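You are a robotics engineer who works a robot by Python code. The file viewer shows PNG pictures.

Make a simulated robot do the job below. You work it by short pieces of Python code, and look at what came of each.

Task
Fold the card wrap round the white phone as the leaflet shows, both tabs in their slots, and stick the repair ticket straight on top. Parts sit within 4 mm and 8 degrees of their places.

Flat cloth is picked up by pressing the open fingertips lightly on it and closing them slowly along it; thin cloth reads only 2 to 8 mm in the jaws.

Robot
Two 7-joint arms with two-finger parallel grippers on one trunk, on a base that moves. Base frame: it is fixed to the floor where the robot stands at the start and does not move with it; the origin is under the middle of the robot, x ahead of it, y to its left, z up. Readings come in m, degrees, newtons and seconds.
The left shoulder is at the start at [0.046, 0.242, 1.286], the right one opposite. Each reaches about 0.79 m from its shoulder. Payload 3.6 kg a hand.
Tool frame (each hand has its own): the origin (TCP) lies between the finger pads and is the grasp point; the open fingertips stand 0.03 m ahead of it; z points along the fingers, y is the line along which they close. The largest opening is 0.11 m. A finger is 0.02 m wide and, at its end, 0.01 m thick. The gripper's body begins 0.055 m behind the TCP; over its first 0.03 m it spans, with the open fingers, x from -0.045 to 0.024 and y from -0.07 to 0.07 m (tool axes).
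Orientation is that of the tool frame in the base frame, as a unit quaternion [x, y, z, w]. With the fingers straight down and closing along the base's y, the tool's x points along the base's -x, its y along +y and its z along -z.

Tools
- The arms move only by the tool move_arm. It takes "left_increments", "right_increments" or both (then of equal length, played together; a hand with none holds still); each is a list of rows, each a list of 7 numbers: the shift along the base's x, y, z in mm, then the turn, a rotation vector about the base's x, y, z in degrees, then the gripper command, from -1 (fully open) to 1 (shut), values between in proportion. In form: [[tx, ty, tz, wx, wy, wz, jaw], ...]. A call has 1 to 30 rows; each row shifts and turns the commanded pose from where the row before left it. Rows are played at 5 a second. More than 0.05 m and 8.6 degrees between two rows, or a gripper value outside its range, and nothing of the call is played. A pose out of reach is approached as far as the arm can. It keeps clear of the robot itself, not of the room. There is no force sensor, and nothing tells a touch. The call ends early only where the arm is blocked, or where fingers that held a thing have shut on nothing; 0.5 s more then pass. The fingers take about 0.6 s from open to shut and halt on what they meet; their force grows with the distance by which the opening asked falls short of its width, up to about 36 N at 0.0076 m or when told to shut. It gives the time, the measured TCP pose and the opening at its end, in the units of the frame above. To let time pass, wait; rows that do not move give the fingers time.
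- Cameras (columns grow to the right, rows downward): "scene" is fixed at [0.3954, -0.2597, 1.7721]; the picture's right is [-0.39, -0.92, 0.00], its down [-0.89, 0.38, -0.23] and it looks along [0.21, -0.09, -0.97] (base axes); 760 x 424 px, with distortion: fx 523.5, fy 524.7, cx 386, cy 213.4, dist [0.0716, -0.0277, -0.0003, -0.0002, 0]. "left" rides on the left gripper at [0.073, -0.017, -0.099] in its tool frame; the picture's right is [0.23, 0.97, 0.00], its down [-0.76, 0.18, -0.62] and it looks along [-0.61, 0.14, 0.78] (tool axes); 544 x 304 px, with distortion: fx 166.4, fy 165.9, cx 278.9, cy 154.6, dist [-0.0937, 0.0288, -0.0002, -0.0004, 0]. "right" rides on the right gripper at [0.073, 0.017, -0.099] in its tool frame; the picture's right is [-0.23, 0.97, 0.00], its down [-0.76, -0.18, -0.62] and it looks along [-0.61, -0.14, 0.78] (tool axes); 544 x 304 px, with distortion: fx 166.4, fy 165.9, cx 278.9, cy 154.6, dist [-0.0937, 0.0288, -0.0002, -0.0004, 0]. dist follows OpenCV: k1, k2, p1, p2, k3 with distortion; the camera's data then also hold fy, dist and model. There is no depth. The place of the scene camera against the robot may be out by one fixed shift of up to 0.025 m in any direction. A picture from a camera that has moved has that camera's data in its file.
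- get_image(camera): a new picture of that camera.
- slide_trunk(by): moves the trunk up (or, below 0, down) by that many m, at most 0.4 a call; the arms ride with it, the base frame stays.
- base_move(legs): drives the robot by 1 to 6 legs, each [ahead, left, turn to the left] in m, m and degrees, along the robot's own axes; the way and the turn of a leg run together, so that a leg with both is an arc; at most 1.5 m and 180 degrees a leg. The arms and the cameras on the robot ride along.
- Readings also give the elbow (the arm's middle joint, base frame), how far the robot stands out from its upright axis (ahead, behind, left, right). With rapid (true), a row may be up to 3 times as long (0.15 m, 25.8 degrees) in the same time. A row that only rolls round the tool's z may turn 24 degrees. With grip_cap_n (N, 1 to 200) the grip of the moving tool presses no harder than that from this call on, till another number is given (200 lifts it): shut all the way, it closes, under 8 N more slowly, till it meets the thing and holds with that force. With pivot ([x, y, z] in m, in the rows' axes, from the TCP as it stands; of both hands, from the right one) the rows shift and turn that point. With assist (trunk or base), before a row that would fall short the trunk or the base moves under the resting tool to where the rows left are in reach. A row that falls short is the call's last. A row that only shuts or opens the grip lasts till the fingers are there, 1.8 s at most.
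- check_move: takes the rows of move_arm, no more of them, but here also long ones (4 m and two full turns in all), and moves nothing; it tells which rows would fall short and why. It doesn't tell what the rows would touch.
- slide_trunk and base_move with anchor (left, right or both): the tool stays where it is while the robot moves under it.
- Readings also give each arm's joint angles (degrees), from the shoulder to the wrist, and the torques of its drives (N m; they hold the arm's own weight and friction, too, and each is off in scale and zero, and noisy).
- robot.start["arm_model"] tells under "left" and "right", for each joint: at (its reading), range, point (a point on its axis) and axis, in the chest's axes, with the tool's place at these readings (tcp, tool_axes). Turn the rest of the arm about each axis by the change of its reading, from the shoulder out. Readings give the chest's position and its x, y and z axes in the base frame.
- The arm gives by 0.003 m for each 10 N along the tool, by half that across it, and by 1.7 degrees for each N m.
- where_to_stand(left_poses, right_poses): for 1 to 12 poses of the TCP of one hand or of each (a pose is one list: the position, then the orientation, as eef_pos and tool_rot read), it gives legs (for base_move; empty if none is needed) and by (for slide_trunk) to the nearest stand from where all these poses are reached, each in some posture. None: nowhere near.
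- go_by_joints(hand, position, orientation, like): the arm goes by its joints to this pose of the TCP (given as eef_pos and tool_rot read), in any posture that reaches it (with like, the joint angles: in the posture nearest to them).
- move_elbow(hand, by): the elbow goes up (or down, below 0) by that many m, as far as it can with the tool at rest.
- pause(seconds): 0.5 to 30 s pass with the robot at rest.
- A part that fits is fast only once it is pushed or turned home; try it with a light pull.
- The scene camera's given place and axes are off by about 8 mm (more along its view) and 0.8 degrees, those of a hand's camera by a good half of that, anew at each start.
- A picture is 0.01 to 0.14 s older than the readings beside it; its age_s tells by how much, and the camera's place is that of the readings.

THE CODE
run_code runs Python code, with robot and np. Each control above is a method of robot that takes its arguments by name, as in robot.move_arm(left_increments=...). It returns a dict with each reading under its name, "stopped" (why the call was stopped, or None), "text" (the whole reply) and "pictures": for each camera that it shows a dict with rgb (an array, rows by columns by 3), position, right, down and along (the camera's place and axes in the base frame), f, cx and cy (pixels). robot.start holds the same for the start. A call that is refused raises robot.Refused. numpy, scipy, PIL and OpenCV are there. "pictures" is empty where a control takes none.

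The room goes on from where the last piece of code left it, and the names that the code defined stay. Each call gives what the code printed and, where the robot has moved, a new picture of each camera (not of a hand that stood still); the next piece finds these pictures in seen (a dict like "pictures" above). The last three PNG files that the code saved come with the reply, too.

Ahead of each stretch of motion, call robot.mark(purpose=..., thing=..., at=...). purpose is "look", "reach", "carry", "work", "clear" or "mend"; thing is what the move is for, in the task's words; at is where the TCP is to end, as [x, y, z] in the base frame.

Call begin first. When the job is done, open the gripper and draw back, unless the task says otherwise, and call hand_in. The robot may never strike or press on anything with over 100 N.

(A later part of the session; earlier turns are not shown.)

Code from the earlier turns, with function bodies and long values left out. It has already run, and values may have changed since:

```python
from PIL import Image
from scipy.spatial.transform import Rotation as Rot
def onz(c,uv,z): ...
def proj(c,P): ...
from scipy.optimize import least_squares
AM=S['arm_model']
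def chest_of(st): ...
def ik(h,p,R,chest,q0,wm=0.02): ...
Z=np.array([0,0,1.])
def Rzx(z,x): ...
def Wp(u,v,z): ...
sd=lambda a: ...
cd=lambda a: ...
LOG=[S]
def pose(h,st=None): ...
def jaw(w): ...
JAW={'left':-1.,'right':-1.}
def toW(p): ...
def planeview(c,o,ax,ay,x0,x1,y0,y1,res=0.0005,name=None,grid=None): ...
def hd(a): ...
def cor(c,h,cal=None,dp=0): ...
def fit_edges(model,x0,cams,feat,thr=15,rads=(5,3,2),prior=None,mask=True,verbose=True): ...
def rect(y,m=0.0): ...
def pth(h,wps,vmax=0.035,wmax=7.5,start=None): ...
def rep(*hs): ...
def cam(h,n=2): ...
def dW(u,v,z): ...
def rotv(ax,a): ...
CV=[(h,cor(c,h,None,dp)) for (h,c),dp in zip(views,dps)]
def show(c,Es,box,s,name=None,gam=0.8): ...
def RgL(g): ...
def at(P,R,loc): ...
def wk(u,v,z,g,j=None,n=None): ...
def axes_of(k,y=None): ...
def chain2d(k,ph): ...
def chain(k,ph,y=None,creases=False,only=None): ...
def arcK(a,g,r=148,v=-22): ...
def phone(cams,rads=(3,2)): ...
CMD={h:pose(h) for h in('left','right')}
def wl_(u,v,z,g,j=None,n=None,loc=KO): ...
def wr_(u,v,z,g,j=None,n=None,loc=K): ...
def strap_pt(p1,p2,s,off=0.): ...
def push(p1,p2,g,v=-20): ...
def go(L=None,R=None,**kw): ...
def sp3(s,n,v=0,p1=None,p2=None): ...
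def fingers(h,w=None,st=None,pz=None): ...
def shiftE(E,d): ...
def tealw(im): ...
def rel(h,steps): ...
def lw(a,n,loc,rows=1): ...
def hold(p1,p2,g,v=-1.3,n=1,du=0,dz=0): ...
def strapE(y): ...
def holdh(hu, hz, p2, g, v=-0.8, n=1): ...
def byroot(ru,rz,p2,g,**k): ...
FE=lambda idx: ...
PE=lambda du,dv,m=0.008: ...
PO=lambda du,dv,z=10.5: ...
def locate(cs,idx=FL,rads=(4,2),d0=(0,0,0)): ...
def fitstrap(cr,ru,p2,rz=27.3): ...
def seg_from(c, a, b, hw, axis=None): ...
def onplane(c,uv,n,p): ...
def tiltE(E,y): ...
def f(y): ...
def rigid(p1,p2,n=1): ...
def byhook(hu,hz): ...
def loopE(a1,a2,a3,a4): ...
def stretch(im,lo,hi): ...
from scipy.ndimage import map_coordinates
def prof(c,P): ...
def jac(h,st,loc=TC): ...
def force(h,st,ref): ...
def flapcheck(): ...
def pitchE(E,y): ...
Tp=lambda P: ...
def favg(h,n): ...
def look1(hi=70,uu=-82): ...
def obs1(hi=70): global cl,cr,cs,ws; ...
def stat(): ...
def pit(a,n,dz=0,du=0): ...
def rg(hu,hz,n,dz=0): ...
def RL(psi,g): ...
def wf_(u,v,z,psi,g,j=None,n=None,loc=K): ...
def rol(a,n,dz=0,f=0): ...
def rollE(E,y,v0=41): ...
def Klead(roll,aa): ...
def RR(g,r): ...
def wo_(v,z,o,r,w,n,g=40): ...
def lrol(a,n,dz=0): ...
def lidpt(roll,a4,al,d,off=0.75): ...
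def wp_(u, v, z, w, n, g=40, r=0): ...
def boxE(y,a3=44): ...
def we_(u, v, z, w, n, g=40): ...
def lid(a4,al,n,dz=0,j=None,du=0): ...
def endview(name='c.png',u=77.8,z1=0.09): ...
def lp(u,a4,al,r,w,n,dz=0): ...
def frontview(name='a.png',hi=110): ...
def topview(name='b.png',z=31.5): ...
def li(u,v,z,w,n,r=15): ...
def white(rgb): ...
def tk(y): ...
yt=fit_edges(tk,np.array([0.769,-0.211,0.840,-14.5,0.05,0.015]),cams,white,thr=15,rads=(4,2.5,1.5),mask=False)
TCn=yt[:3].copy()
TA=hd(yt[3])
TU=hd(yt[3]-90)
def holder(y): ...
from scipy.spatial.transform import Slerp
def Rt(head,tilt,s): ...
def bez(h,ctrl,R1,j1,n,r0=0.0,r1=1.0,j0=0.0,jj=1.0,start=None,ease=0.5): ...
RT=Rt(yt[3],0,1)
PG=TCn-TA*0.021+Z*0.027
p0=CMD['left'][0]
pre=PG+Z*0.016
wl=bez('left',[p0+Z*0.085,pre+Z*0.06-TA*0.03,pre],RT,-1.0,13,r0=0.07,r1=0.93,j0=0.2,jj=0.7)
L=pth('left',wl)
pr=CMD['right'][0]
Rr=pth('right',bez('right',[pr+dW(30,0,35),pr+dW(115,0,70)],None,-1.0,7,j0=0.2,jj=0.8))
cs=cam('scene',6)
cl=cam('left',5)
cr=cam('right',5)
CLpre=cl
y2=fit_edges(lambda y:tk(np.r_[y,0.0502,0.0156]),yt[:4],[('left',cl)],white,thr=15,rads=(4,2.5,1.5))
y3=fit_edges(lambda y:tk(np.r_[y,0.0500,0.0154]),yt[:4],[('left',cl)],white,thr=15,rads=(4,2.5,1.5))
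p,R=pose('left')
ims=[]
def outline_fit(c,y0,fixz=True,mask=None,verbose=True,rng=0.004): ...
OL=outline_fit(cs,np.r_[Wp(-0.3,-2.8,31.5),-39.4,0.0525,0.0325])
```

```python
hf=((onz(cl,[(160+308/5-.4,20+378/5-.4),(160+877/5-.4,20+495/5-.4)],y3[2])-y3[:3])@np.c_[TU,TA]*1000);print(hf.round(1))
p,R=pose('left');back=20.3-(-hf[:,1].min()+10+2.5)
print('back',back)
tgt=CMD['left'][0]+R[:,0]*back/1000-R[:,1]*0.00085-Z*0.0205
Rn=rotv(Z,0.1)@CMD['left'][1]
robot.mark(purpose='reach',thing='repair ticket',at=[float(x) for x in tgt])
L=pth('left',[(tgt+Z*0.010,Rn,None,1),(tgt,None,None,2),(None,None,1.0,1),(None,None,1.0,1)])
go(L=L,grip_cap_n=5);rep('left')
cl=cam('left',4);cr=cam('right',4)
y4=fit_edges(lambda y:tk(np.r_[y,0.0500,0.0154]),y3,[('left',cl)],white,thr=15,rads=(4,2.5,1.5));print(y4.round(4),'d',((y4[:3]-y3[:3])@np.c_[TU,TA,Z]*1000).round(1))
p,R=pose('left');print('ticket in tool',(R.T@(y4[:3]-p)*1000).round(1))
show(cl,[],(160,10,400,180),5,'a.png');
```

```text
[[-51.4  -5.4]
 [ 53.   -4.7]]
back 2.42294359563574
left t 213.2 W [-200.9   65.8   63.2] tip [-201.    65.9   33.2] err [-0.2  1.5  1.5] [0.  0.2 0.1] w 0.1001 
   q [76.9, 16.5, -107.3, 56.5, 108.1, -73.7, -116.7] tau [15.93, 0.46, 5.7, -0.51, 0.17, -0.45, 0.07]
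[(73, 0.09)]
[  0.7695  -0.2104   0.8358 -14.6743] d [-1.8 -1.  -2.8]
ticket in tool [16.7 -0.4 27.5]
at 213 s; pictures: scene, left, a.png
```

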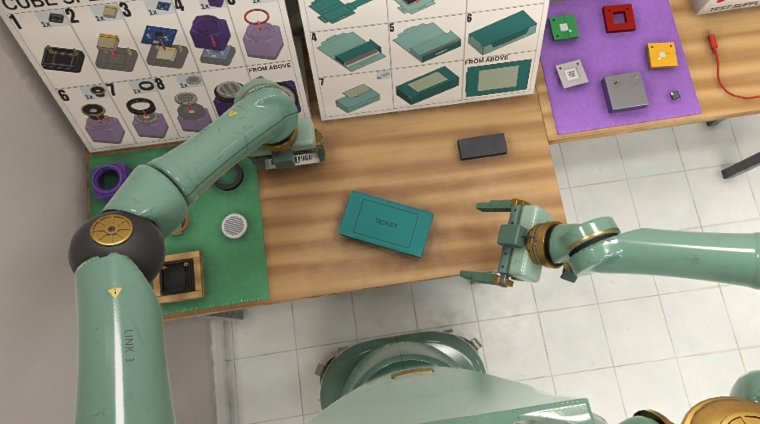

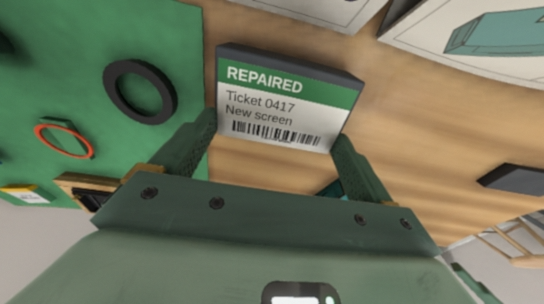

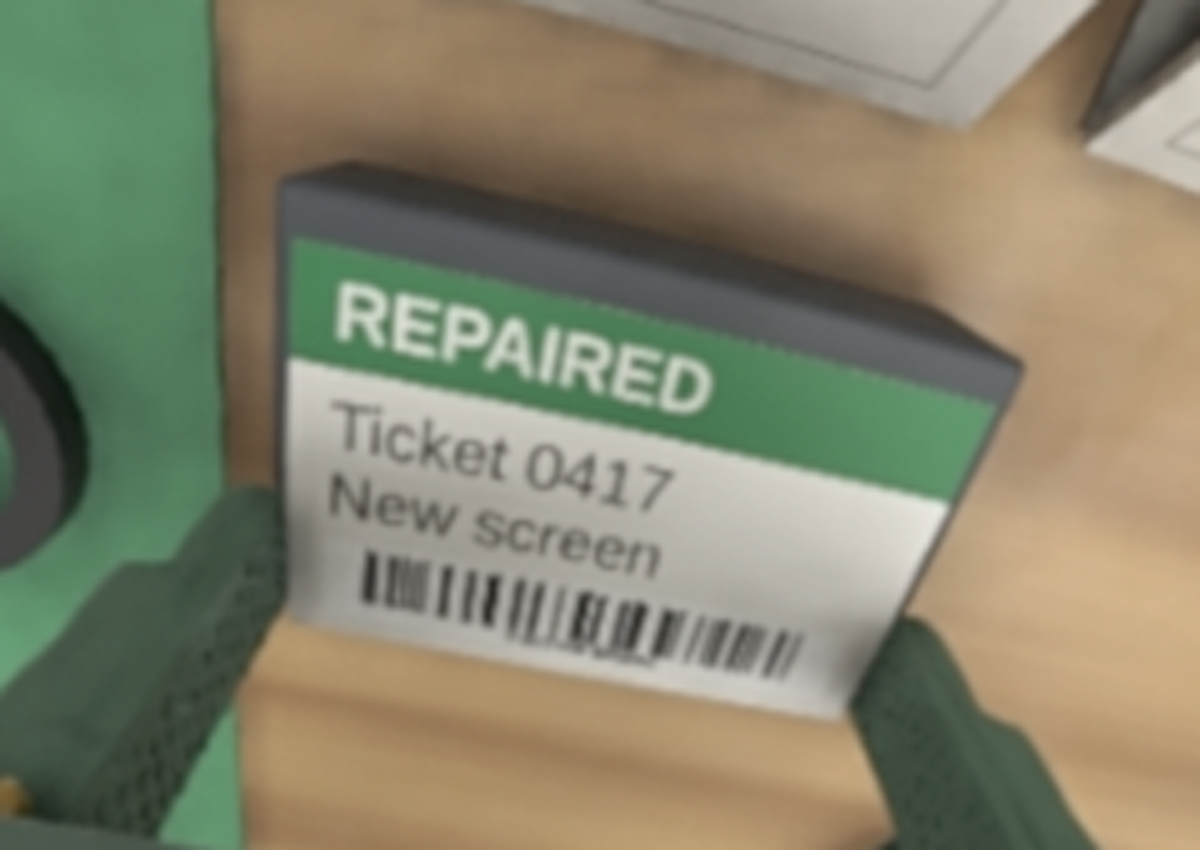

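```python
from scipy.ndimage import gaussian_filter1d
def tk6(c,P0,R0,rads=(3,2,1.5),verbose=True,fix=False):
    # P0 centre, R0 columns (u,v,z); colour-gradient edges
    def E(x):
        R_=Rot.from_rotvec(x[3:6],degrees=True).as_matrix()@R0;P=P0+x[:3]/1000;u,v=R_[:,0],R_[:,1]
        return np.array([(P-u*.047+v*b,P+u*.047+v*b,v) for b in(-.03,x[6]/1000,.03)]+[(P+s*u*.05-v*.028,P+s*u*.05+v*.028,s*u) for s in(-1,1)])
    x=np.r_[np.zeros(6),15.4];I=c['rgb'].astype(np.float32)
    for rad in rads:
        ob=[]
        for i,(a,b,n) in enumerate(E(x)):
            for t in np.linspace(0,1,30 if i<3 else 20):
                P=a+(b-a)*t;uv=proj(c,P)[0];tg=proj(c,P+(b-a)*1e-3)[0]-uv;nn=np.array([tg[1],-tg[0]]);nn/=np.linalg.norm(nn)
                s=np.arange(-rad-2,rad+2.01,.1);pr=np.array([map_coordinates(I[...,k],[uv[1]+s*nn[1],uv[0]+s*nn[0]],order=1) for k in range(3)])
                g=np.linalg.norm(gaussian_filter1d(np.gradient(pr,.1,axis=1),6,axis=1),axis=0)[20:-20];k=g.argmax()
                if g[k]>10 and 1<k<len(g)-2: ob.append(np.r_[i,t,uv+s[20+k]*nn,nn])
        ob=np.array(ob)
        def f(x):
            e=E(x)[ob[:,0].astype(int)];return np.r_[((proj(c,e[:,0]+ob[:,1:2]*(e[:,1]-e[:,0]))-ob[:,2:4])*ob[:,4:6]).sum(1),(10 if fix else 0.02)*x[3:5]]
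        s_=least_squares(f,x,loss='soft_l1',f_scale=.3);x=s_.x
    P=P0+x[:3]/1000;R_=Rot.from_rotvec(x[3:6],degrees=True).as_matrix()@R0
    if verbose:
        p,R=pose('left');print(len(ob),np.sqrt(np.mean(s_.fun**2)).round(2),'P',P.round(4),'W',toW(P).round(1),'head',np.degrees(np.arctan2(R_[1,1],R_[0,1])).round(2),'tilt u,v',np.degrees(R_[2,:2]).round(1),'g',x[6].round(1),'in tool',(R.T@(P-p)*1000).round(1))
    return P,R_
Pk,Rk=tk6(CLpre,y3[:3],np.c_[TU,TA,Z]);tk6(CLpre,y3[:3],np.c_[TU,TA,Z],fix=True)
Pk,Rk=tk6(cl,Pk,Rk);tk6(cl,Pk,np.c_[TU,TA,Z],fix=True)
p,R=pose('left');Pk_t=R.T@(Pk-p);Rk_t=R.T@Rk
place=OL[:3]-hd(OL[3])*0.018+Z*0.03
robot.mark(purpose='carry',thing='repair ticket',at=[float(x) for x in place])
go(L=pth('left',[(CMD['left'][0]+Z*0.003,None,None,1),(CMD['left'][0]+Z*0.011,None,None,2)]));rep('left')
cl=cam('left',4);p,R=pose('left');Pk,Rk=tk6(cl,p+R@Pk_t,R@Rk_t)
show(cl,[],(160,10,400,180),5,'a.png');
```

```text
125 0.1 P [ 0.7712 -0.2127  0.8395] W [-207.5   83.8   39.5] head -14.59 tilt u,v [0.2 0.3] g 14.2 in tool [19.   1.3 23.7]
126 0.1 P [ 0.7712 -0.2128  0.8395] W [-207.4   83.8   39.5] head -14.64 tilt u,v [0. 0.] g 14.2 in tool [19.   1.4 23.8]
125 0.17 P [ 0.7714 -0.2122  0.8394] W [-208.    83.6   39.4] head -14.68 tilt u,v [-0.   0.6] g 14.2 in tool [19.1  0.8 23.8]
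125 0.19 P [ 0.7714 -0.2122  0.8392] W [-208.    83.5   39.2] head -14.65 tilt u,v [0. 0.] g 14.2 in tool [19.   0.7 24. ]
left t 214.8 W [-201.5   64.4   74.4] tip [-201.5   64.3   44.4] err [-0.9  0.1  1.7] [-0.2 -0.1  0.1] w 0.0871 
   q [78.2, 17.6, -107.0, 58.8, 108.7, -75.1, -115.3] tau [16.61, -1.16, 6.59, -1.28, 0.03, -0.08, -0.07]
40 0.49 P [ 0.7704 -0.2077  0.8502] W [-210.9   80.    50.2] head -13.3 tilt u,v [1.3 3.6] g 17.5 in tool [18.2 -2.2 24.1]
at 215 s; pictures: scene, left, a.png
```

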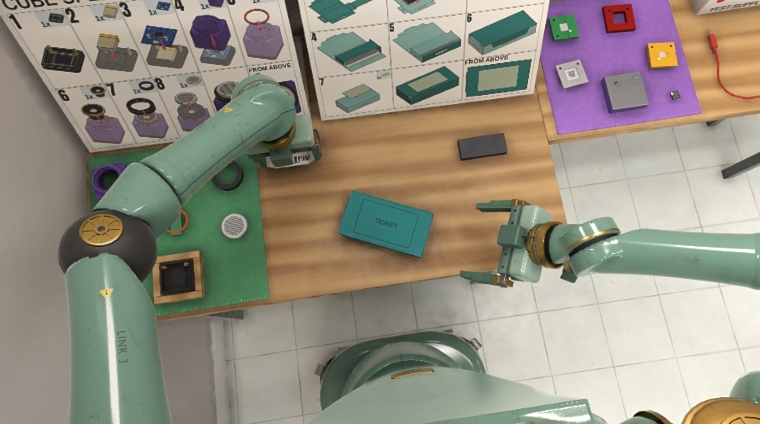

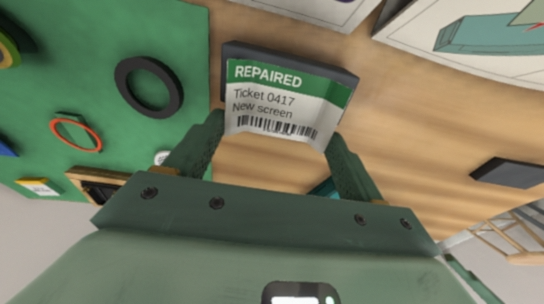

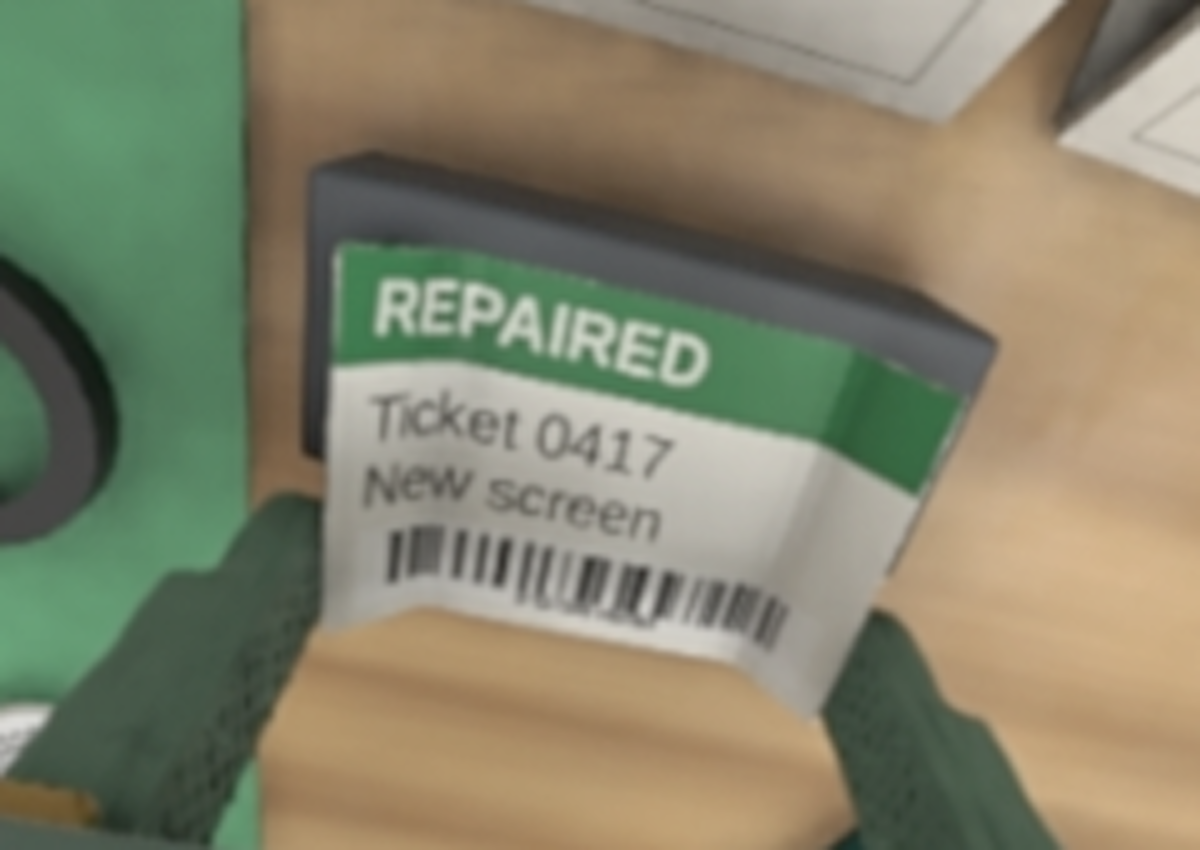

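```python
c2=cor(seen['left'],'left')
Image.fromarray(np.vstack([show(c,[],(180,45,380,170),6,None,0.6) for c in(cl,c2)])).save('a.png')
print(np.abs(c2['rgb'].astype(float)-cl['rgb'])[100:180,150:400].mean())
g=robot.get_image(camera='right');print({k:v for k,v in g.items() if k!='pictures'})
cr=cor(g['pictures']['right'],'right')
Image.fromarray(show(cr,[],(240,135,320,195),14,None,0.7)[::-1,::-1]).save('b.png')
```

```text
2.8617666666666666
{'stopped': None, 'text': 'taken', 'taken': ''}
at 215 s; pictures: a.png, b.png
```

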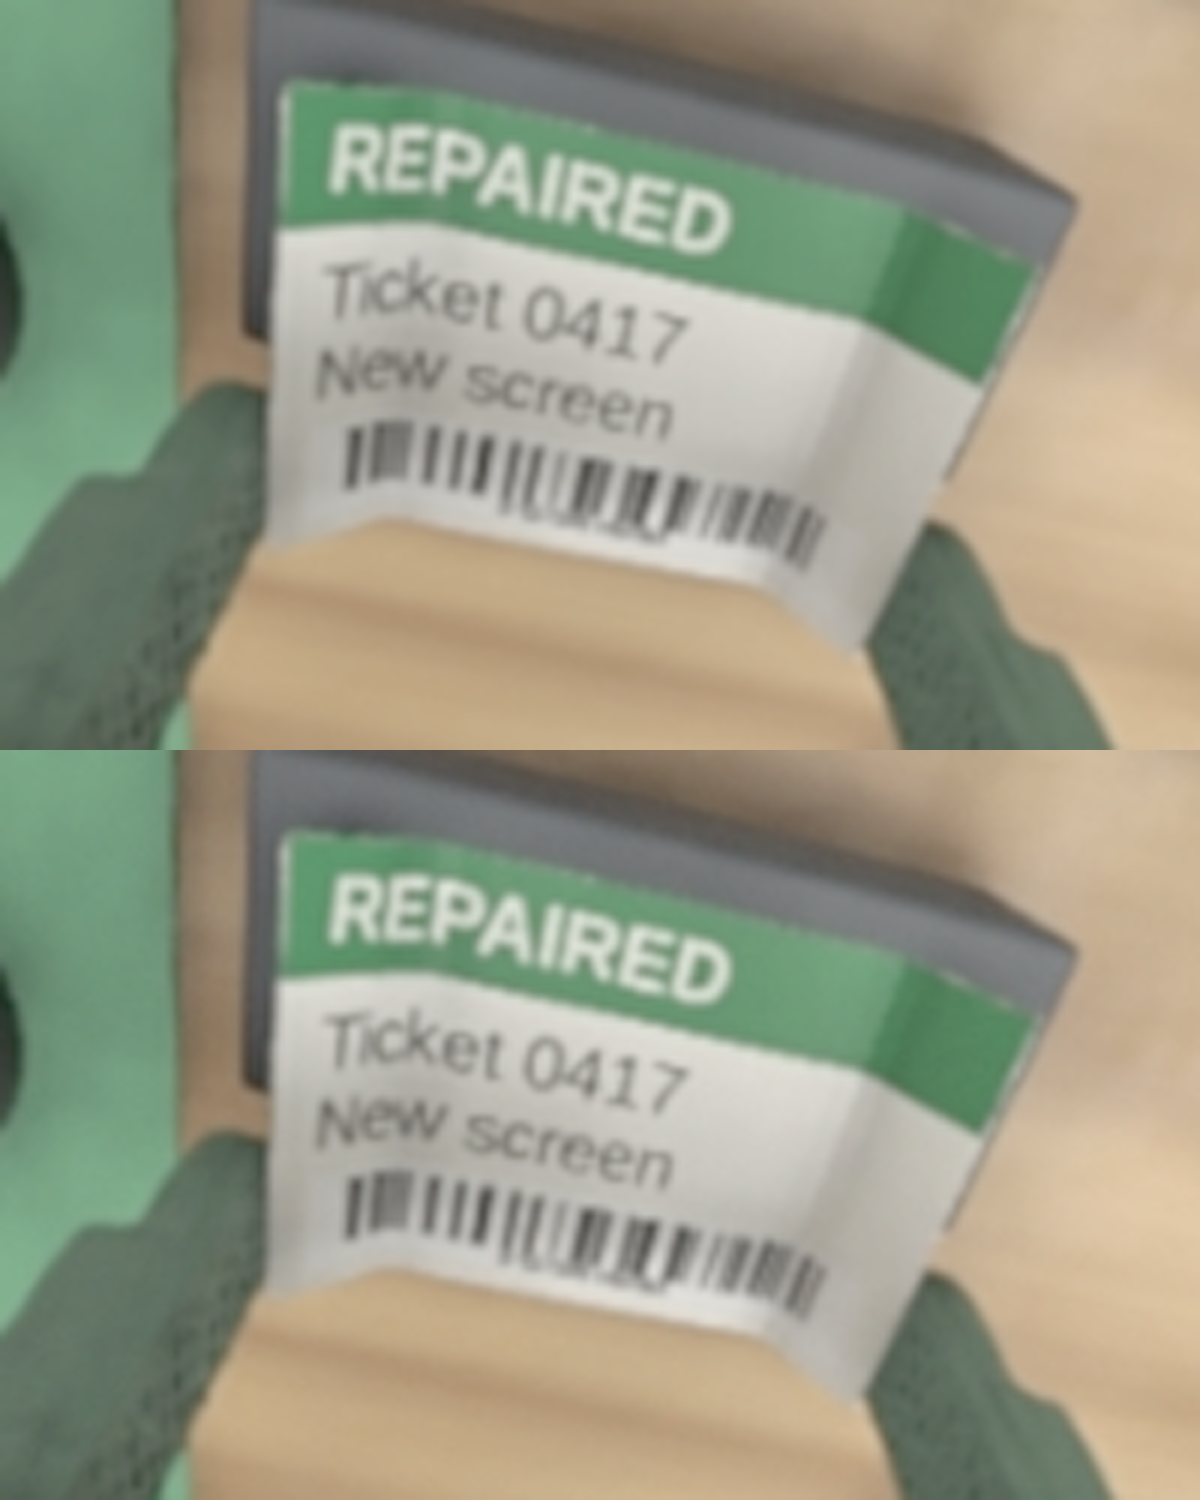

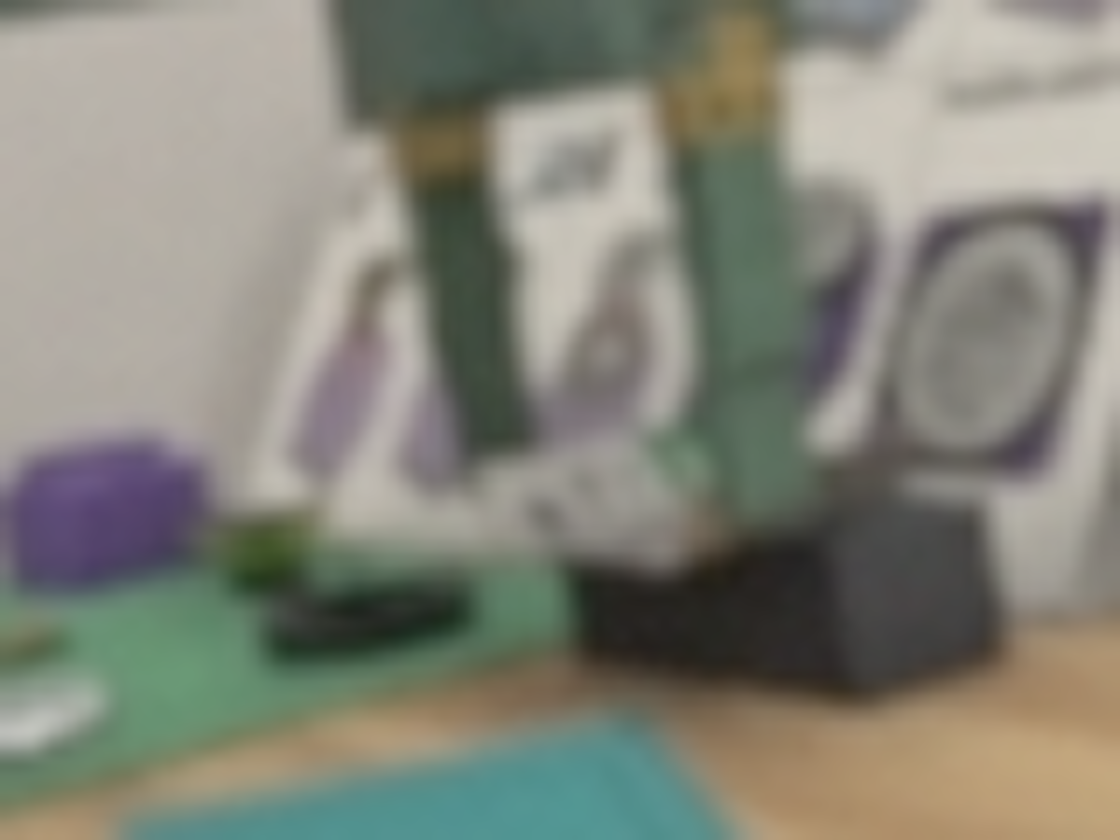

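```python
def tkpts(x,P0,R0):
    R_=Rot.from_rotvec(x[3:6],degrees=True).as_matrix()@R0;P=P0+x[:3]/1000;u,v,n=R_.T
    a=x[6:10]  # slopes up of strips: outer-left, inner-left, inner-right, outer-right
    l1=P-u*.01;l2=l1+.02*(-u*cd(a[1])+n*sd(a[1]));l3=l2+.02*(-u*cd(a[0])+n*sd(a[0]))
    r1=P+u*.01;r2=r1+.02*(u*cd(a[2])+n*sd(a[2]));r3=r2+.02*(u*cd(a[3])+n*sd(a[3]))
    return [l3,l2,l1,r1,r2,r3],v,P,R_
def tkE(x,P0,R0,m=0.0):
    Q,v,_,_=tkpts(x,P0,R0)
    return np.array([(a+(b-a)*m+v*t,b-(b-a)*m+v*t) for t in(-.03,.0142,.03) for a,b in zip(Q[:-1],Q[1:])]+[(q-v*.03*(1-m),q+v*.03*(1-m)) for q in(Q[0],Q[-1])])
def tkfit(c,P0,R0,a0,rads=(4,3,2,1.5),w=None,name=None):
    x=np.r_[np.zeros(6),a0];I=c['rgb'].astype(np.float32);E=lambda x:tkE(x,P0,R0,.08)
    for rad in rads:
        ob=[]
        for i,(a,b) in enumerate(E(x)):
            for t in np.linspace(0,1,7 if i<15 else 20):
                P=a+(b-a)*t;uv=proj(c,P)[0];tg=proj(c,P+(b-a)*1e-3)[0]-uv;nn=np.array([tg[1],-tg[0]]);nn/=np.linalg.norm(nn)
                s=np.arange(-rad-2,rad+2.01,.1);pr=np.array([map_coordinates(I[...,k],[uv[1]+s*nn[1],uv[0]+s*nn[0]],order=1) for k in range(3)])
                g=np.linalg.norm(gaussian_filter1d(np.gradient(pr,.1,axis=1),6,axis=1),axis=0)[20:-20];k=g.argmax()
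                if g[k]>10 and 1<k<len(g)-2: ob.append(np.r_[i,t,uv+s[20+k]*nn,nn])
        ob=np.array(ob)
        def f(x):
            e=E(x)[ob[:,0].astype(int)];return np.r_[((proj(c,e[:,0]+ob[:,1:2]*(e[:,1]-e[:,0]))-ob[:,2:4])*ob[:,4:6]).sum(1),0.02*x[3:5],0.005*(x[6:]-a0)]
        s_=least_squares(f,x,loss='soft_l1',f_scale=.3);x=s_.x
    Q,v,P,R_=tkpts(x,P0,R0);p,R=pose('left')
    print(len(ob),np.sqrt(np.mean(s_.fun**2)).round(2),'W',toW(P).round(1),'head',np.degrees(np.arctan2(v[1],v[0])).round(2),'tilt u,v',np.degrees(R_[2,:2]).round(1),'ang',x[6:].round(1),'chord',(np.linalg.norm(Q[0]-Q[-1])*1000).round(1),'\n  in tool mid',(R.T@(P-p)*1000).round(1),'ends',(R.T@(Q[0]-p)*1000).round(1),(R.T@(Q[-1]-p)*1000).round(1))
    if name: show(c,[list(tkE(x,P0,R0))],(160,10,400,180),5,name)
    return P,R_,x[6:]
Pk,Rk,ak=tkfit(cl,np.array([0.7714,-0.2122,0.8394]),np.c_[TU,TA,Z],np.array([45,0,0,45.]),name='b.png')
go(L=pth('left',[(None,None,jaw(0.0903),1)]),grip_cap_n=5);rep('left')
cl=cam('left',4);Pk,Rk,ak=tkfit(cl,Pk,Rk,np.array([40,0,0,40.]),name='a.png')
if 0.089<LOG[-1]['left_grip_width']<0.092:
    go(L=pth('left',[(CMD['left'][0]+Z*0.011,None,None,3)]));rep('left')
    cl=cam('left',4);Pk,Rk,ak=tkfit(cl,Pk+Z*0.004,Rk,np.array([35,21,21,35.]),name='c.png')
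```

```text
142 0.35 W [-206.7   83.4   38.6] head -14.48 tilt u,v [0.2 0. ] ang [44.1 -0.1  1.1 50.4] chord 87.1 
  in tool mid [19.6  3.  35.7] ends [ 19.4 -41.4  22. ] [19.6 45.7 19.8]
left t 215.2 W [-201.8   66.7   74.7] tip [-201.8   66.6   44.7] err [-1.2  2.4  2. ] [-0.3 -0.2  0.1] w 0.0901 
   q [78.1, 17.4, -106.9, 58.4, 108.8, -75.2, -115.5] tau [17.74, 0.41, 6.45, -1.44, -0.09, -0.38, 0.08]
141 0.23 W [-208.1   83.3   39.9] head -14.31 tilt u,v [0.7 0.2] ang [42.9 -0.2  3.2 42. ] chord 89.5 
  in tool mid [17.9  1.  34.7] ends [ 17.6 -43.8  21.7] [18.  45.7 19.7]
left t 216.1 W [-202.7   65.    84.6] tip [-202.6   64.9   54.6] err [-2.   0.7  0.9] [-0.2 -0.1  0.1] w 0.0901 
   q [79.3, 18.3, -106.7, 60.5, 109.2, -76.3, -114.2] tau [17.57, 0.39, 6.49, -1.51, -0.04, -0.49, 0.08]
128 0.19 W [-206.7   84.    40.4] head -14.47 tilt u,v [ 0.7 -0. ] ang [ 8.4 -0.8 21.7 37.2] chord 95.8 
  in tool mid [19.1  4.  44.2] ends [ 19.  -45.9  42.2] [19.2 48.2 24.1]
at 216 s; pictures: scene, left, b.png, a.png, c.png
```

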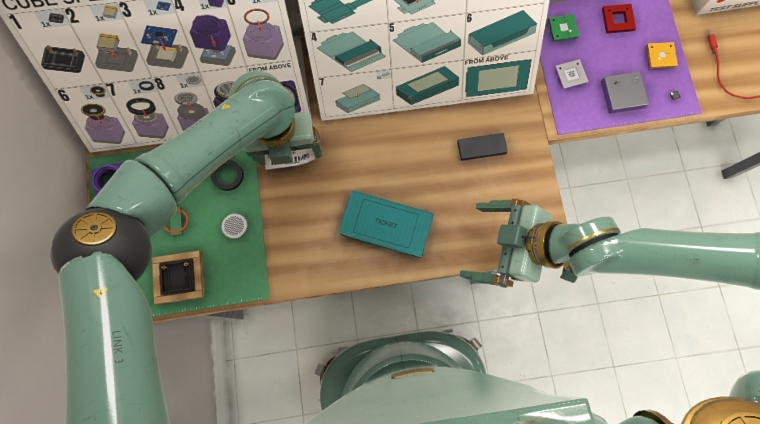

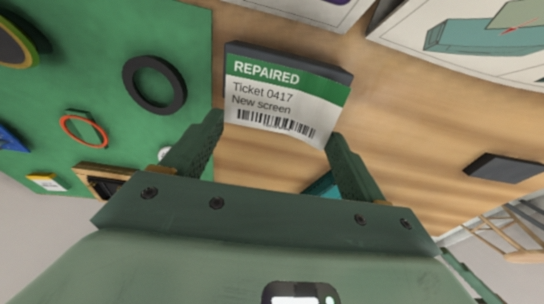

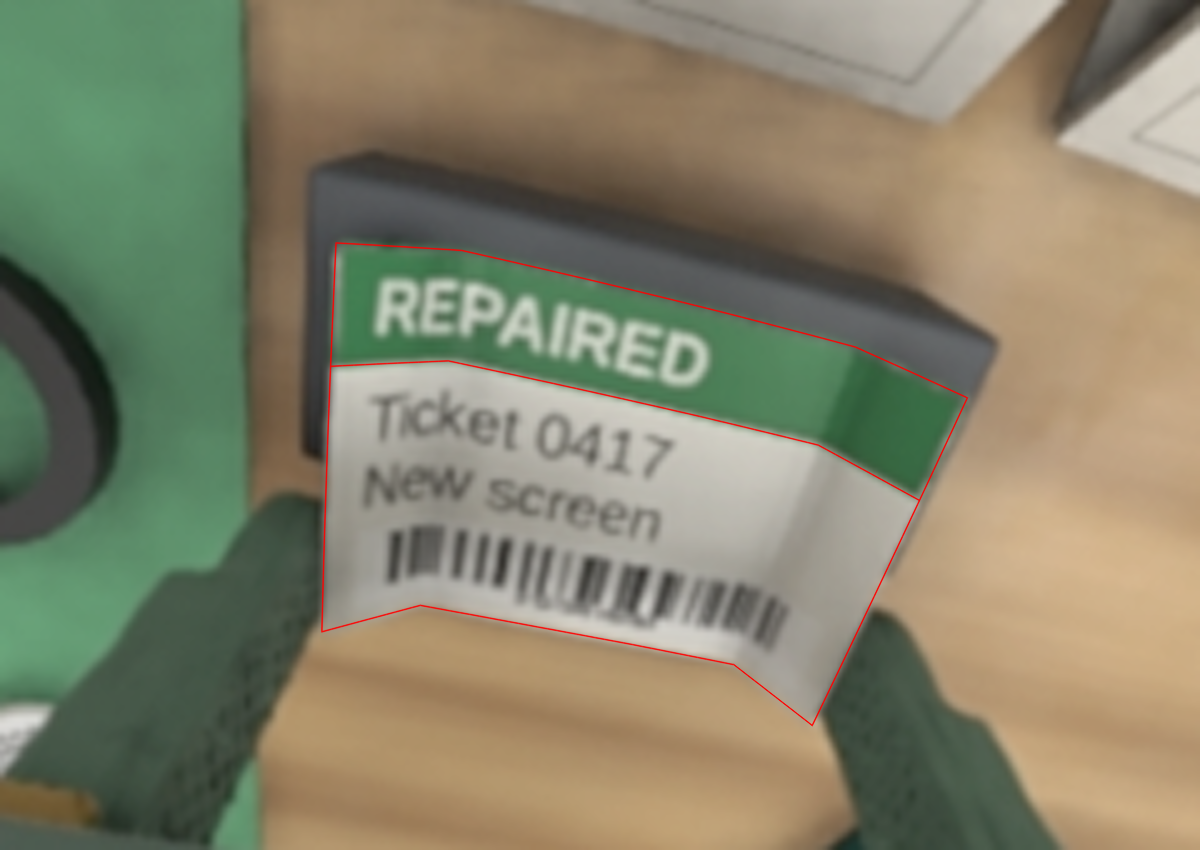

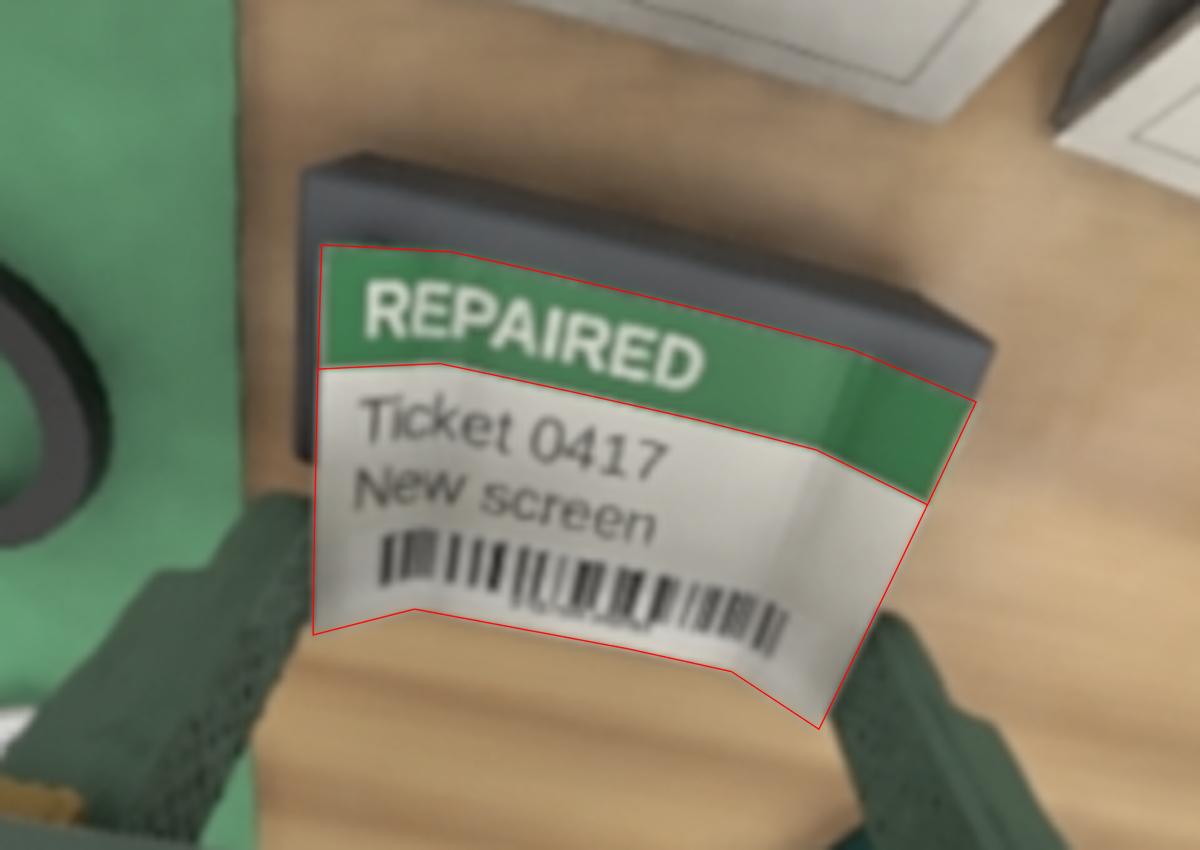

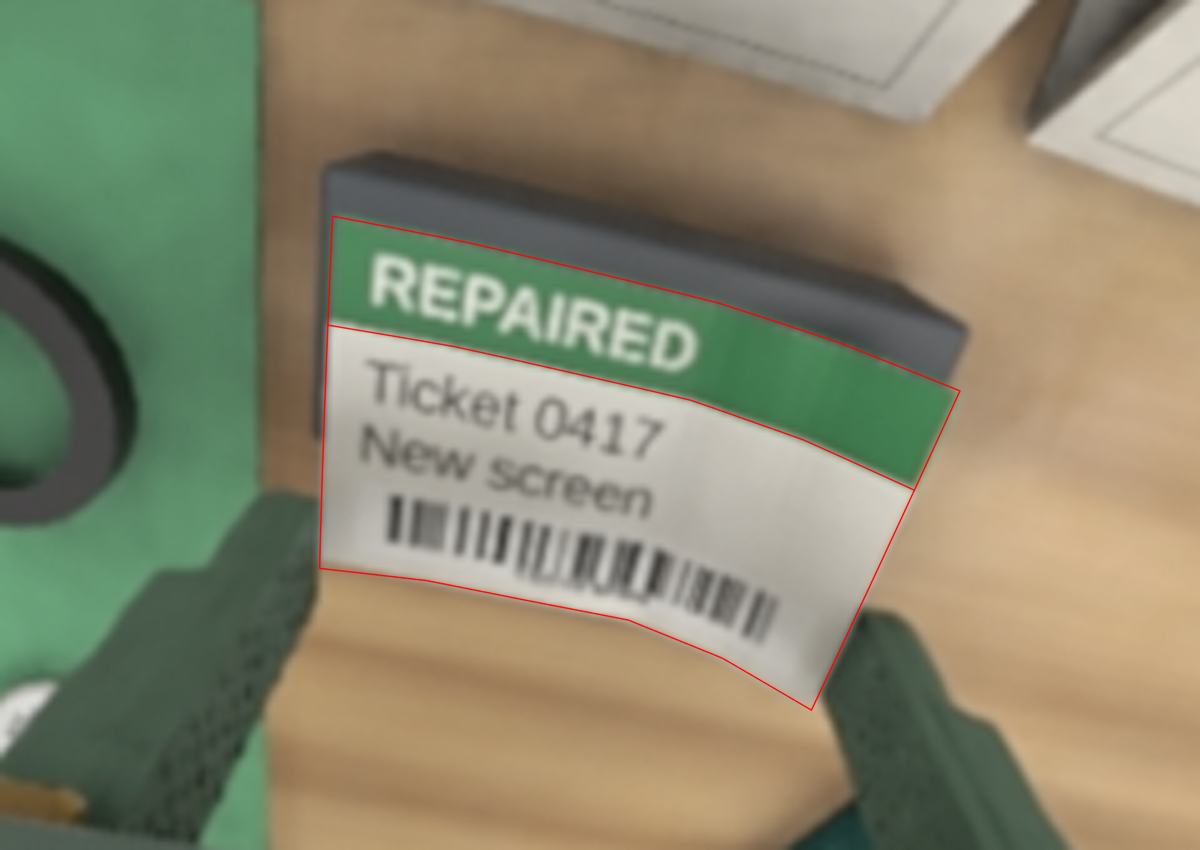

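```python
cl=cam('left',4);Pk,Rk,ak=tkfit(cl,Pk,Rk,ak,rads=(2,1.5))
TCn=np.array([0.7712,-0.2127,0.8395]);TA=hd(-14.6);TU=hd(-104.6)
def Tp(u,v,z): return np.r_[TCn[:2],0.8]+(TU*u+TA*v+Z*z)/1000
def toT(p): return (np.array(p)-np.r_[TCn[:2],0.8])@np.c_[TU,TA,Z]*1000
planeview(CV[0][1],Tp(0,0,10),TU,TA,-0.40,0.10,-0.25,0.10,0.0004,'a.png',0.05)
planeview(cl,Tp(0,0,10),TU,TA,-0.40,0.10,-0.25,0.10,0.0004,'b.png',0.05)
def Rp(head,phi,rho):
    a=hd(head);u=hd(head-90);z=u*cd(phi)-Z*sd(phi);n=u*sd(phi)+Z*cd(phi)
    return rotv(n,rho)@Rzx(z,a)
q0=np.array(LOG[-1]['left_joint angles']);ch=chest_of(LOG[-1])
for phi,rho in[(33,0),(40,0),(33,15),(38,15),(38,25),(45,25)]:
    q=q0.copy();p0,R0=pose('left');R1=Rp(-14.6,phi,rho);p1=Tp(-30-7*cd(phi),-19.5,40+7*sd(phi))-R1[:,2]*0.03
    R2=Rp(-39.4,phi,rho);p2=Wp(-36,-22,40)-R2[:,2]*.03
    print(phi,rho,'low corners',[toT(p1+R1@np.array([x,-.072,-.055])).round() for x in(-.024,.024)],'cam',toT(p1+R1@[.073,-.017,-.099]).round())
    for nm,(pa,Ra,pb,Rb) in dict(g=(p0,R0,p1,R1),up=(p1,R1,p1+Z*.08+TU*.02,R1),pl=(p1+Z*.08+TU*.02,R1,p2,R2)).items():
        sl=Slerp([0,1],Rot.from_matrix([Ra,Rb]));em=0
        for t in np.linspace(0,1,9)[1:]:
            q,e,el=ik('left',pa+(pb-pa)*t,sl(t).as_matrix(),ch,q);em=max(em,e)
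        print('   ',nm,q.round(),round(em,3),el.round(2))
```

```text
145 0.18 W [-207.1   84.    40.9] head -14.38 tilt u,v [1.  0.4] ang [-0.3 -0.5 21.  35.8] chord 96.8 
  in tool mid [19.3  3.6 43.6] ends [ 19.1 -46.4  44.8] [19.2 48.2 24. ]
33 0 low corners [array([-146.,  -43.,   30.]), array([-146.,    5.,   30.])] cam [-153.   54.  100.]
    g [  52.   11.    8.   19.   90. -107. -172.] 0.399 [0.55 0.01 1.1 ]
    up [  43.   11.    2.   52.  106. -121. -142.] 0.002 [0.52 0.01 1.06]
    pl [  29.    9.  -24.   64.  112. -115. -151.] 0.0 [0.45 0.   1.02]
40 0 low corners [array([-147.,  -43.,   44.]), array([-147.,    5.,   44.])] cam [-145.   53.  114.]
    g [  48.   16.  -17.   33.  105. -101. -163.] 0.001 [0.53 0.02 1.09]
    up [  42.   14.   -7.   59.  105. -117. -138.] 0.0 [0.51 0.03 1.06]
    pl [  29.   12.  -30.   71.  107. -110. -147.] 0.0 [0.45 0.02 1.02]
33 15 low corners [array([-139.,  -65.,   25.]), array([-149.,  -18.,   32.])] cam [-165.   18.  108.]
    g [  32.   19.  -10.   53.  106.  -87. -166.] 0.0 [0.48 0.06 1.04]
    up [  29.   15.   -1.   74.  101. -100. -144.] 0.0 [0.46 0.04 1.02]
    pl [  17.   11.  -19.   79.  103.  -98. -156.] 0.0 [0.4  0.03 0.99]
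38 15 low corners [array([-140.,  -65.,   34.]), array([-149.,  -18.,   42.])] cam [-159.   18.  119.]
    g [  33.   25.  -23.   59.  108.  -77. -163.] 0.0 [0.48 0.08 1.05]
    up [  29.   18.   -7.   77.   98.  -96. -141.] 0.0 [0.46 0.06 1.03]
    pl [  18.   14.  -24.   84.   99.  -94. -154.] 0.0 [0.4  0.04 1.  ]
38 25 low corners [array([-133.,  -77.,   29.]), array([-149.,  -34.,   41.])] cam [-162.   -8.  122.]
    g [  25.   27.  -22.   70.  101.  -63. -164.] 0.001 [0.45 0.1  1.03]
    up [  23.   24.  -13.   87.   92.  -76. -143.] 0.0 [0.44 0.09 1.02]
    pl [  12.   18.  -26.   91.   94.  -77. -159.] 0.0 [0.38 0.07 0.99]
45 25 low corners [array([-133.,  -77.,   41.]), array([-148.,  -34.,   56.])] cam [-151.   -8.  137.]
    g [  29.   34.  -38.   75.   97.  -52. -156.] 0.0 [0.46 0.13 1.05]
    up [  31.   37.  -34.   90.   90.  -61. -136.] 0.0 [0.47 0.14 1.07]
    pl [  21.   30.  -46.   95.   89.  -60. -152.] 0.0 [0.43 0.11 1.02]
at 216 s; pictures: a.png, b.png
```

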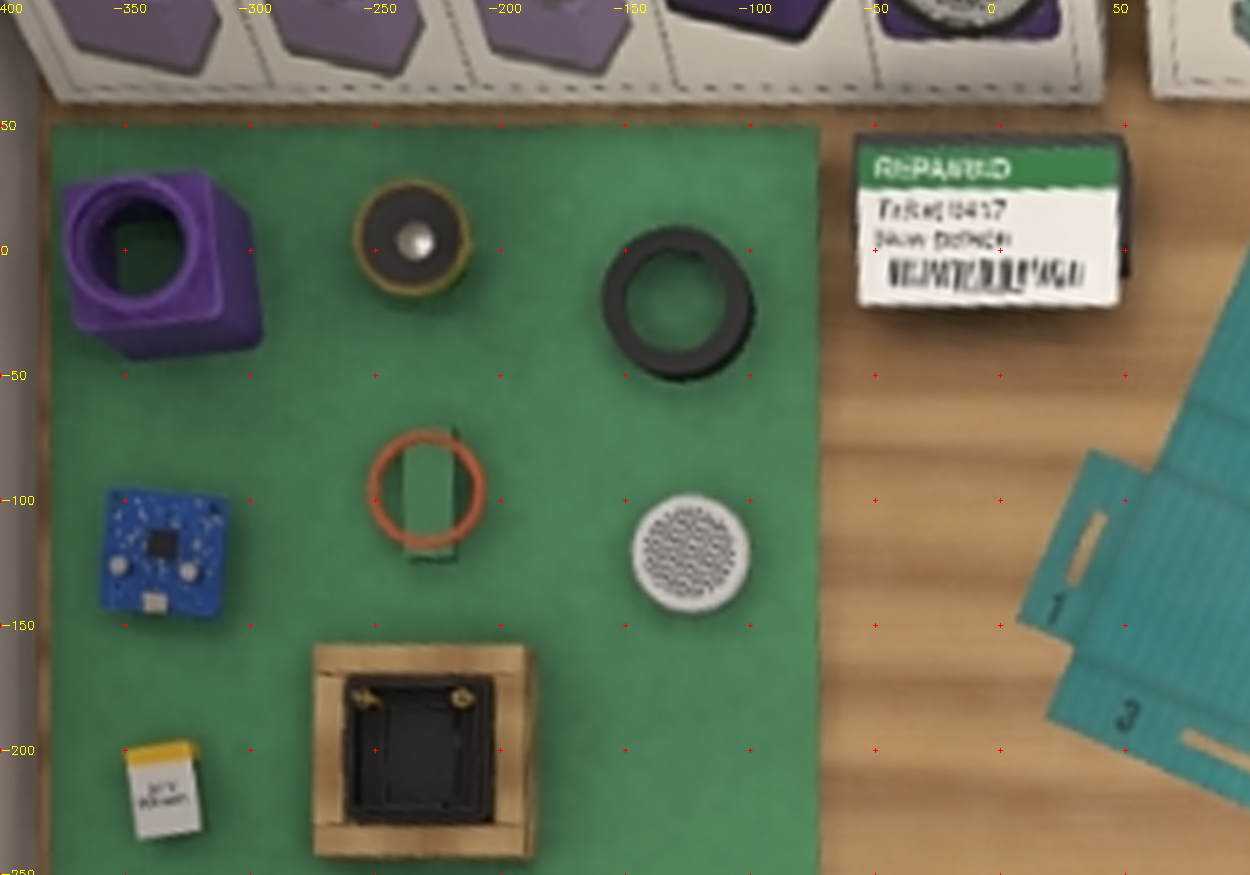

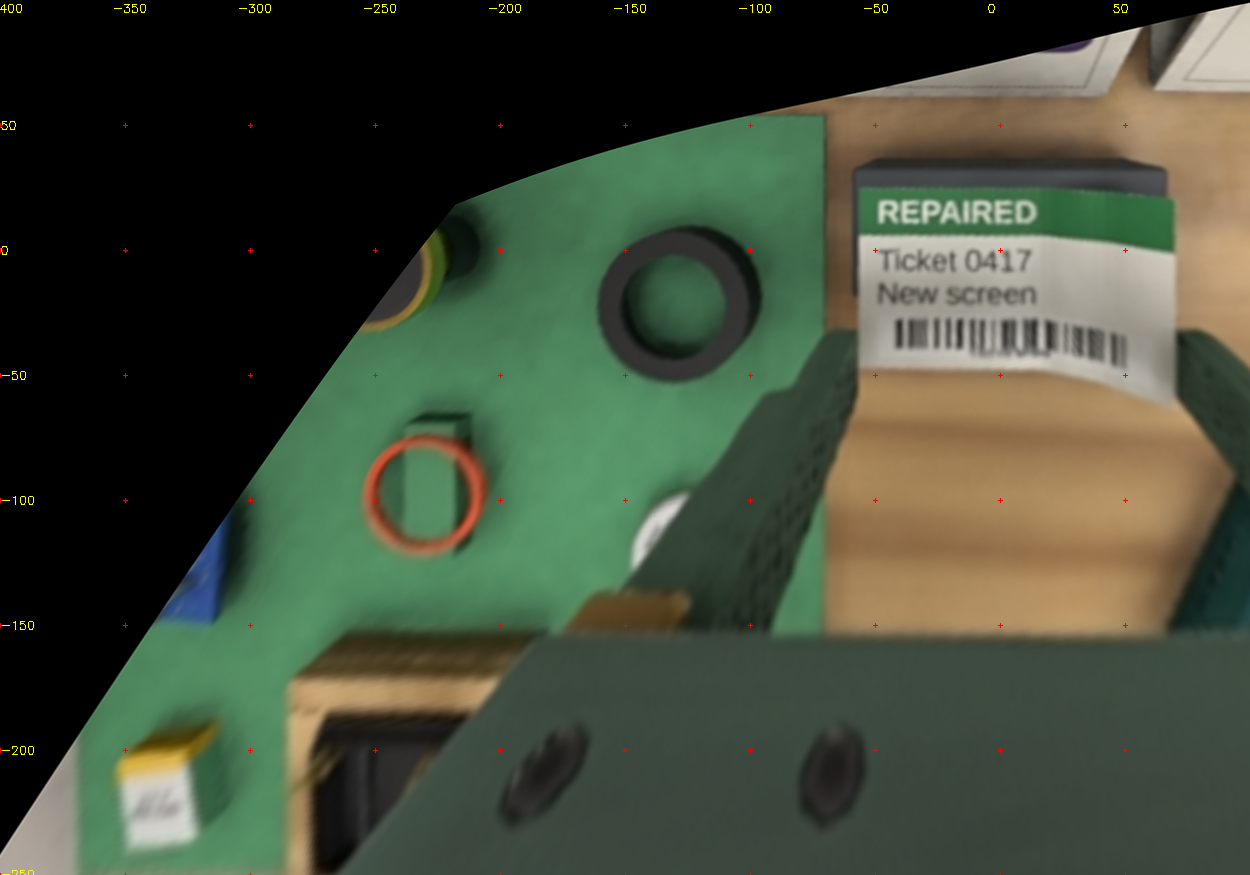

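```python
def Rq(head,phi,rho,s=1):
    a=hd(head);u=-hd(head-90);z=u*cd(phi)-Z*sd(phi);n=u*sd(phi)+Z*cd(phi)
    return rotv(n,-rho)@Rzx(z,s*a)
q0=np.array(LOG[-1]['right_joint angles']);ch=chest_of(LOG[-1]);print(AM['right']['range'],q0,LOG[-1]['right_elbow'])
for s in(1,-1):
  for phi,rho in[(36,0),(33,15),(33,25),(36,35)]:
    q=q0.copy();p0,R0=pose('right');R1=Rq(-14.6,phi,rho,s);p1=Tp(30+7*cd(phi),-19.5,40+7*sd(phi))-R1[:,2]*0.03
    R2=Rq(-39.4,phi,rho,s);p2=Wp(36,-22,40)-R2[:,2]*.03
    print(s,phi,rho,'turn',np.degrees(Rot.from_matrix(R1@R0.T).magnitude()).round(),'low corners',[toT(p1+R1@np.array([x,.072*s,-.055])).round() for x in(-.024,.024)],'cam',toT(p1+R1@[.073,.017,-.099]).round())
    for nm,(pa,Ra,pb,Rb) in dict(g=(p0,R0,p1,R1),up=(p1,R1,p1+Z*.08-TU*.02,R1),pl=(p1+Z*.08-TU*.02,R1,p2,R2)).items():
        sl=Slerp([0,1],Rot.from_matrix([Ra,Rb]));em=0;m6=99
        for t in np.linspace(0,1,13)[1:]:
            q,e,el=ik('right',pa+(pb-pa)*t,sl(t).as_matrix(),ch,q);em=max(em,e);m6=min(m6,abs(q[5]))
        print('   ',nm,q.round(),round(em,3),el.round(2),round(m6))
    rows=pth('right',[(p1,R1,None,14),(p1+Z*.08-TU*.02,R1,None,3),(p2,R2,None,8)])
    print('   ',robot.check_move(right_increments=rows)['text'][:300])
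for phi,rho in[(33,15),(38,15),(38,25)]:
    R1=Rp(-14.6,phi,rho);p1=Tp(-30-7*cd(phi),-19.5,40+7*sd(phi))-R1[:,2]*0.03;R2=Rp(-39.4,phi,rho);p2=Wp(-36,-22,40)-R2[:,2]*.03
    print(phi,rho,robot.check_move(left_increments=pth('left',[(p1,R1,None,14),(p1+Z*.08+TU*.02,R1,None,3),(p2,R2,None,8)]))['text'][:300])
```

```text
[[-66.0, 170.0], [-23.0, 147.0], [-147.0, 147.0], [2.0, 144.0], [-164.0, 164.0], [-164.0, 164.0], [-172.0, 172.0]] [ 56.   63.5 -99.8 123.5  47.1 -27.9  18.8] [0.2321, -0.7531, 1.1838]
1 36 0 turn 108.0 low corners [array([147., -43.,  36.]), array([147.,   5.,  36.])] cam [150.  54. 106.]
    g [  57.  -14.  -34.   11.  101.  -66. -172.] 0.7 [ 0.44 -0.44  1.13] 16
    up [  55.   -5.  -48.   42.  103.  -69. -144.] 0.473 [ 0.43 -0.48  1.11] 67
    pl [  15.   37.  -54.  107.   57.  -36. -103.] 0.0 [ 0.2  -0.64  1.03] 36
    right hand would fall short: row 14 (row 14: the arm is stretched; short by 0.008 m and 2.0 degrees; another posture of the arm reaches the last pose; with assist the robot looks for a place from which the rows are in reach)
1 33 15 turn 105.0 low corners [array([139., -65.,  25.]), array([149., -18.,  32.])] cam [165.  18. 108.]
    g [  67.    2. -115.   47.    0.   20.  -36.] 0.0 [ 0.44 -0.52  1.13] 3
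    up [  74.    8. -106.   64.  -50.   13.   18.] 0.0 [ 0.45 -0.55  1.17] 13
    pl [  44.   41. -101.  111.  -21.  -42.   -5.] 0.0 [ 0.28 -0.68  1.09] 4
    every row is in reach
1 33 25 turn 104.0 low corners [array([131., -77.,  20.]), array([148., -34.,  31.])] cam [169.  -8. 110.]
    g [  60.    7. -102.   57.    4.    1.  -43.] 0.0 [ 0.42 -0.54  1.11] 1
    up [  72.   10. -106.   72.   20.  -11.  -43.] 0.0 [ 0.45 -0.56  1.16] 0
    pl [ 27.  38. -86. 111. -22. -51. -13.] 0.0 [ 0.24 -0.65  1.04] 16
    every row is in reach
1 36 35 turn 104.0 low corners [array([123., -88.,  19.]), array([145., -49.,  35.])] cam [165. -34. 117.]
    g [ 52.   8. -90.  63.  -3. -17. -42.] 0.0 [ 0.4  -0.53  1.07] 17
    up [ 57.  10. -86.  77.  19. -31. -54.] 0.0 [ 0.41 -0.55  1.1 ] 18
    pl [ 17.  31. -78. 110. -24. -63. -17.] 0.0 [ 0.21 -0.62  1.01] 35
    every row is in reach
-1 36 0 turn 76.0 low corners [array([147.,   5.,  36.]), array([147., -43.,  36.])] cam [130. -92. 134.]
    g [ 59. -13. -55.  11. 122. -64.   7.] 0.697 [ 0.44 -0.44  1.13] 29
    up [ 56.  -4. -53.  42. 107. -67.  36.] 0.47 [ 0.43 -0.48  1.11] 65
    pl [ 17.  38. -57. 107.  55. -34.  80.] 0.0 [ 0.2  -0.65  1.04] 34
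    right hand would fall short: row 14 (row 14: the arm is stretched; short by 0.011 m and 2.0 degrees; another posture of the arm reaches the last pose; with assist the robot looks for a place from which the rows are in reach)
-1 33 15 turn 78.0 low corners [array([149., -18.,  32.]), array([139., -65.,  25.])] cam [ 115. -123.  116.]
    g [ 49.   3. -69.  47. 113. -34.  18.] 0.0 [ 0.4  -0.51  1.07] 25
    up [ 53.   7. -68.  64.  91. -38.  49.] 0.0 [ 0.41 -0.53  1.09] 34
    pl [ 14.  38. -65. 111.   0. -31. 127.] 0.0 [ 0.19 -0.64  1.03] 31
    every row is in reach
-1 33 25 turn 80.0 low corners [array([148., -34.,  31.]), array([131., -77.,  20.])] cam [  99. -140.  105.]
    g [ 48.   7. -77.  57.  86. -15.  40.] 0.0 [ 0.39 -0.53  1.07] 13
    up [ 48.   8. -68.  72.  60. -31.  72.] 0.0 [ 0.39 -0.54  1.07] 17
    pl [  3.  31. -57. 111. -14. -38. 131.] 0.0 [ 0.15 -0.6   1.01] 31
    every row is in reach
-1 36 35 turn 81.0 low corners [array([145., -49.,  35.]), array([123., -88.,  19.])] cam [  77. -153.   95.]
    g [ 39.   5. -66.  63.  27. -19.  86.] 0.0 [ 0.36 -0.51  1.04] 19
    up [ 40.   5. -61.  77.  31. -37.  91.] 0.0 [ 0.36 -0.51  1.04] 21
    pl [ -2.  24. -55. 110. -27. -47. 137.] 0.0 [ 0.13 -0.56  0.99] 39
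    every row is in reach
33 15 every row is in reach
38 15 every row is in reach
38 25 every row is in reach
at 216 s; pictures: scene
```

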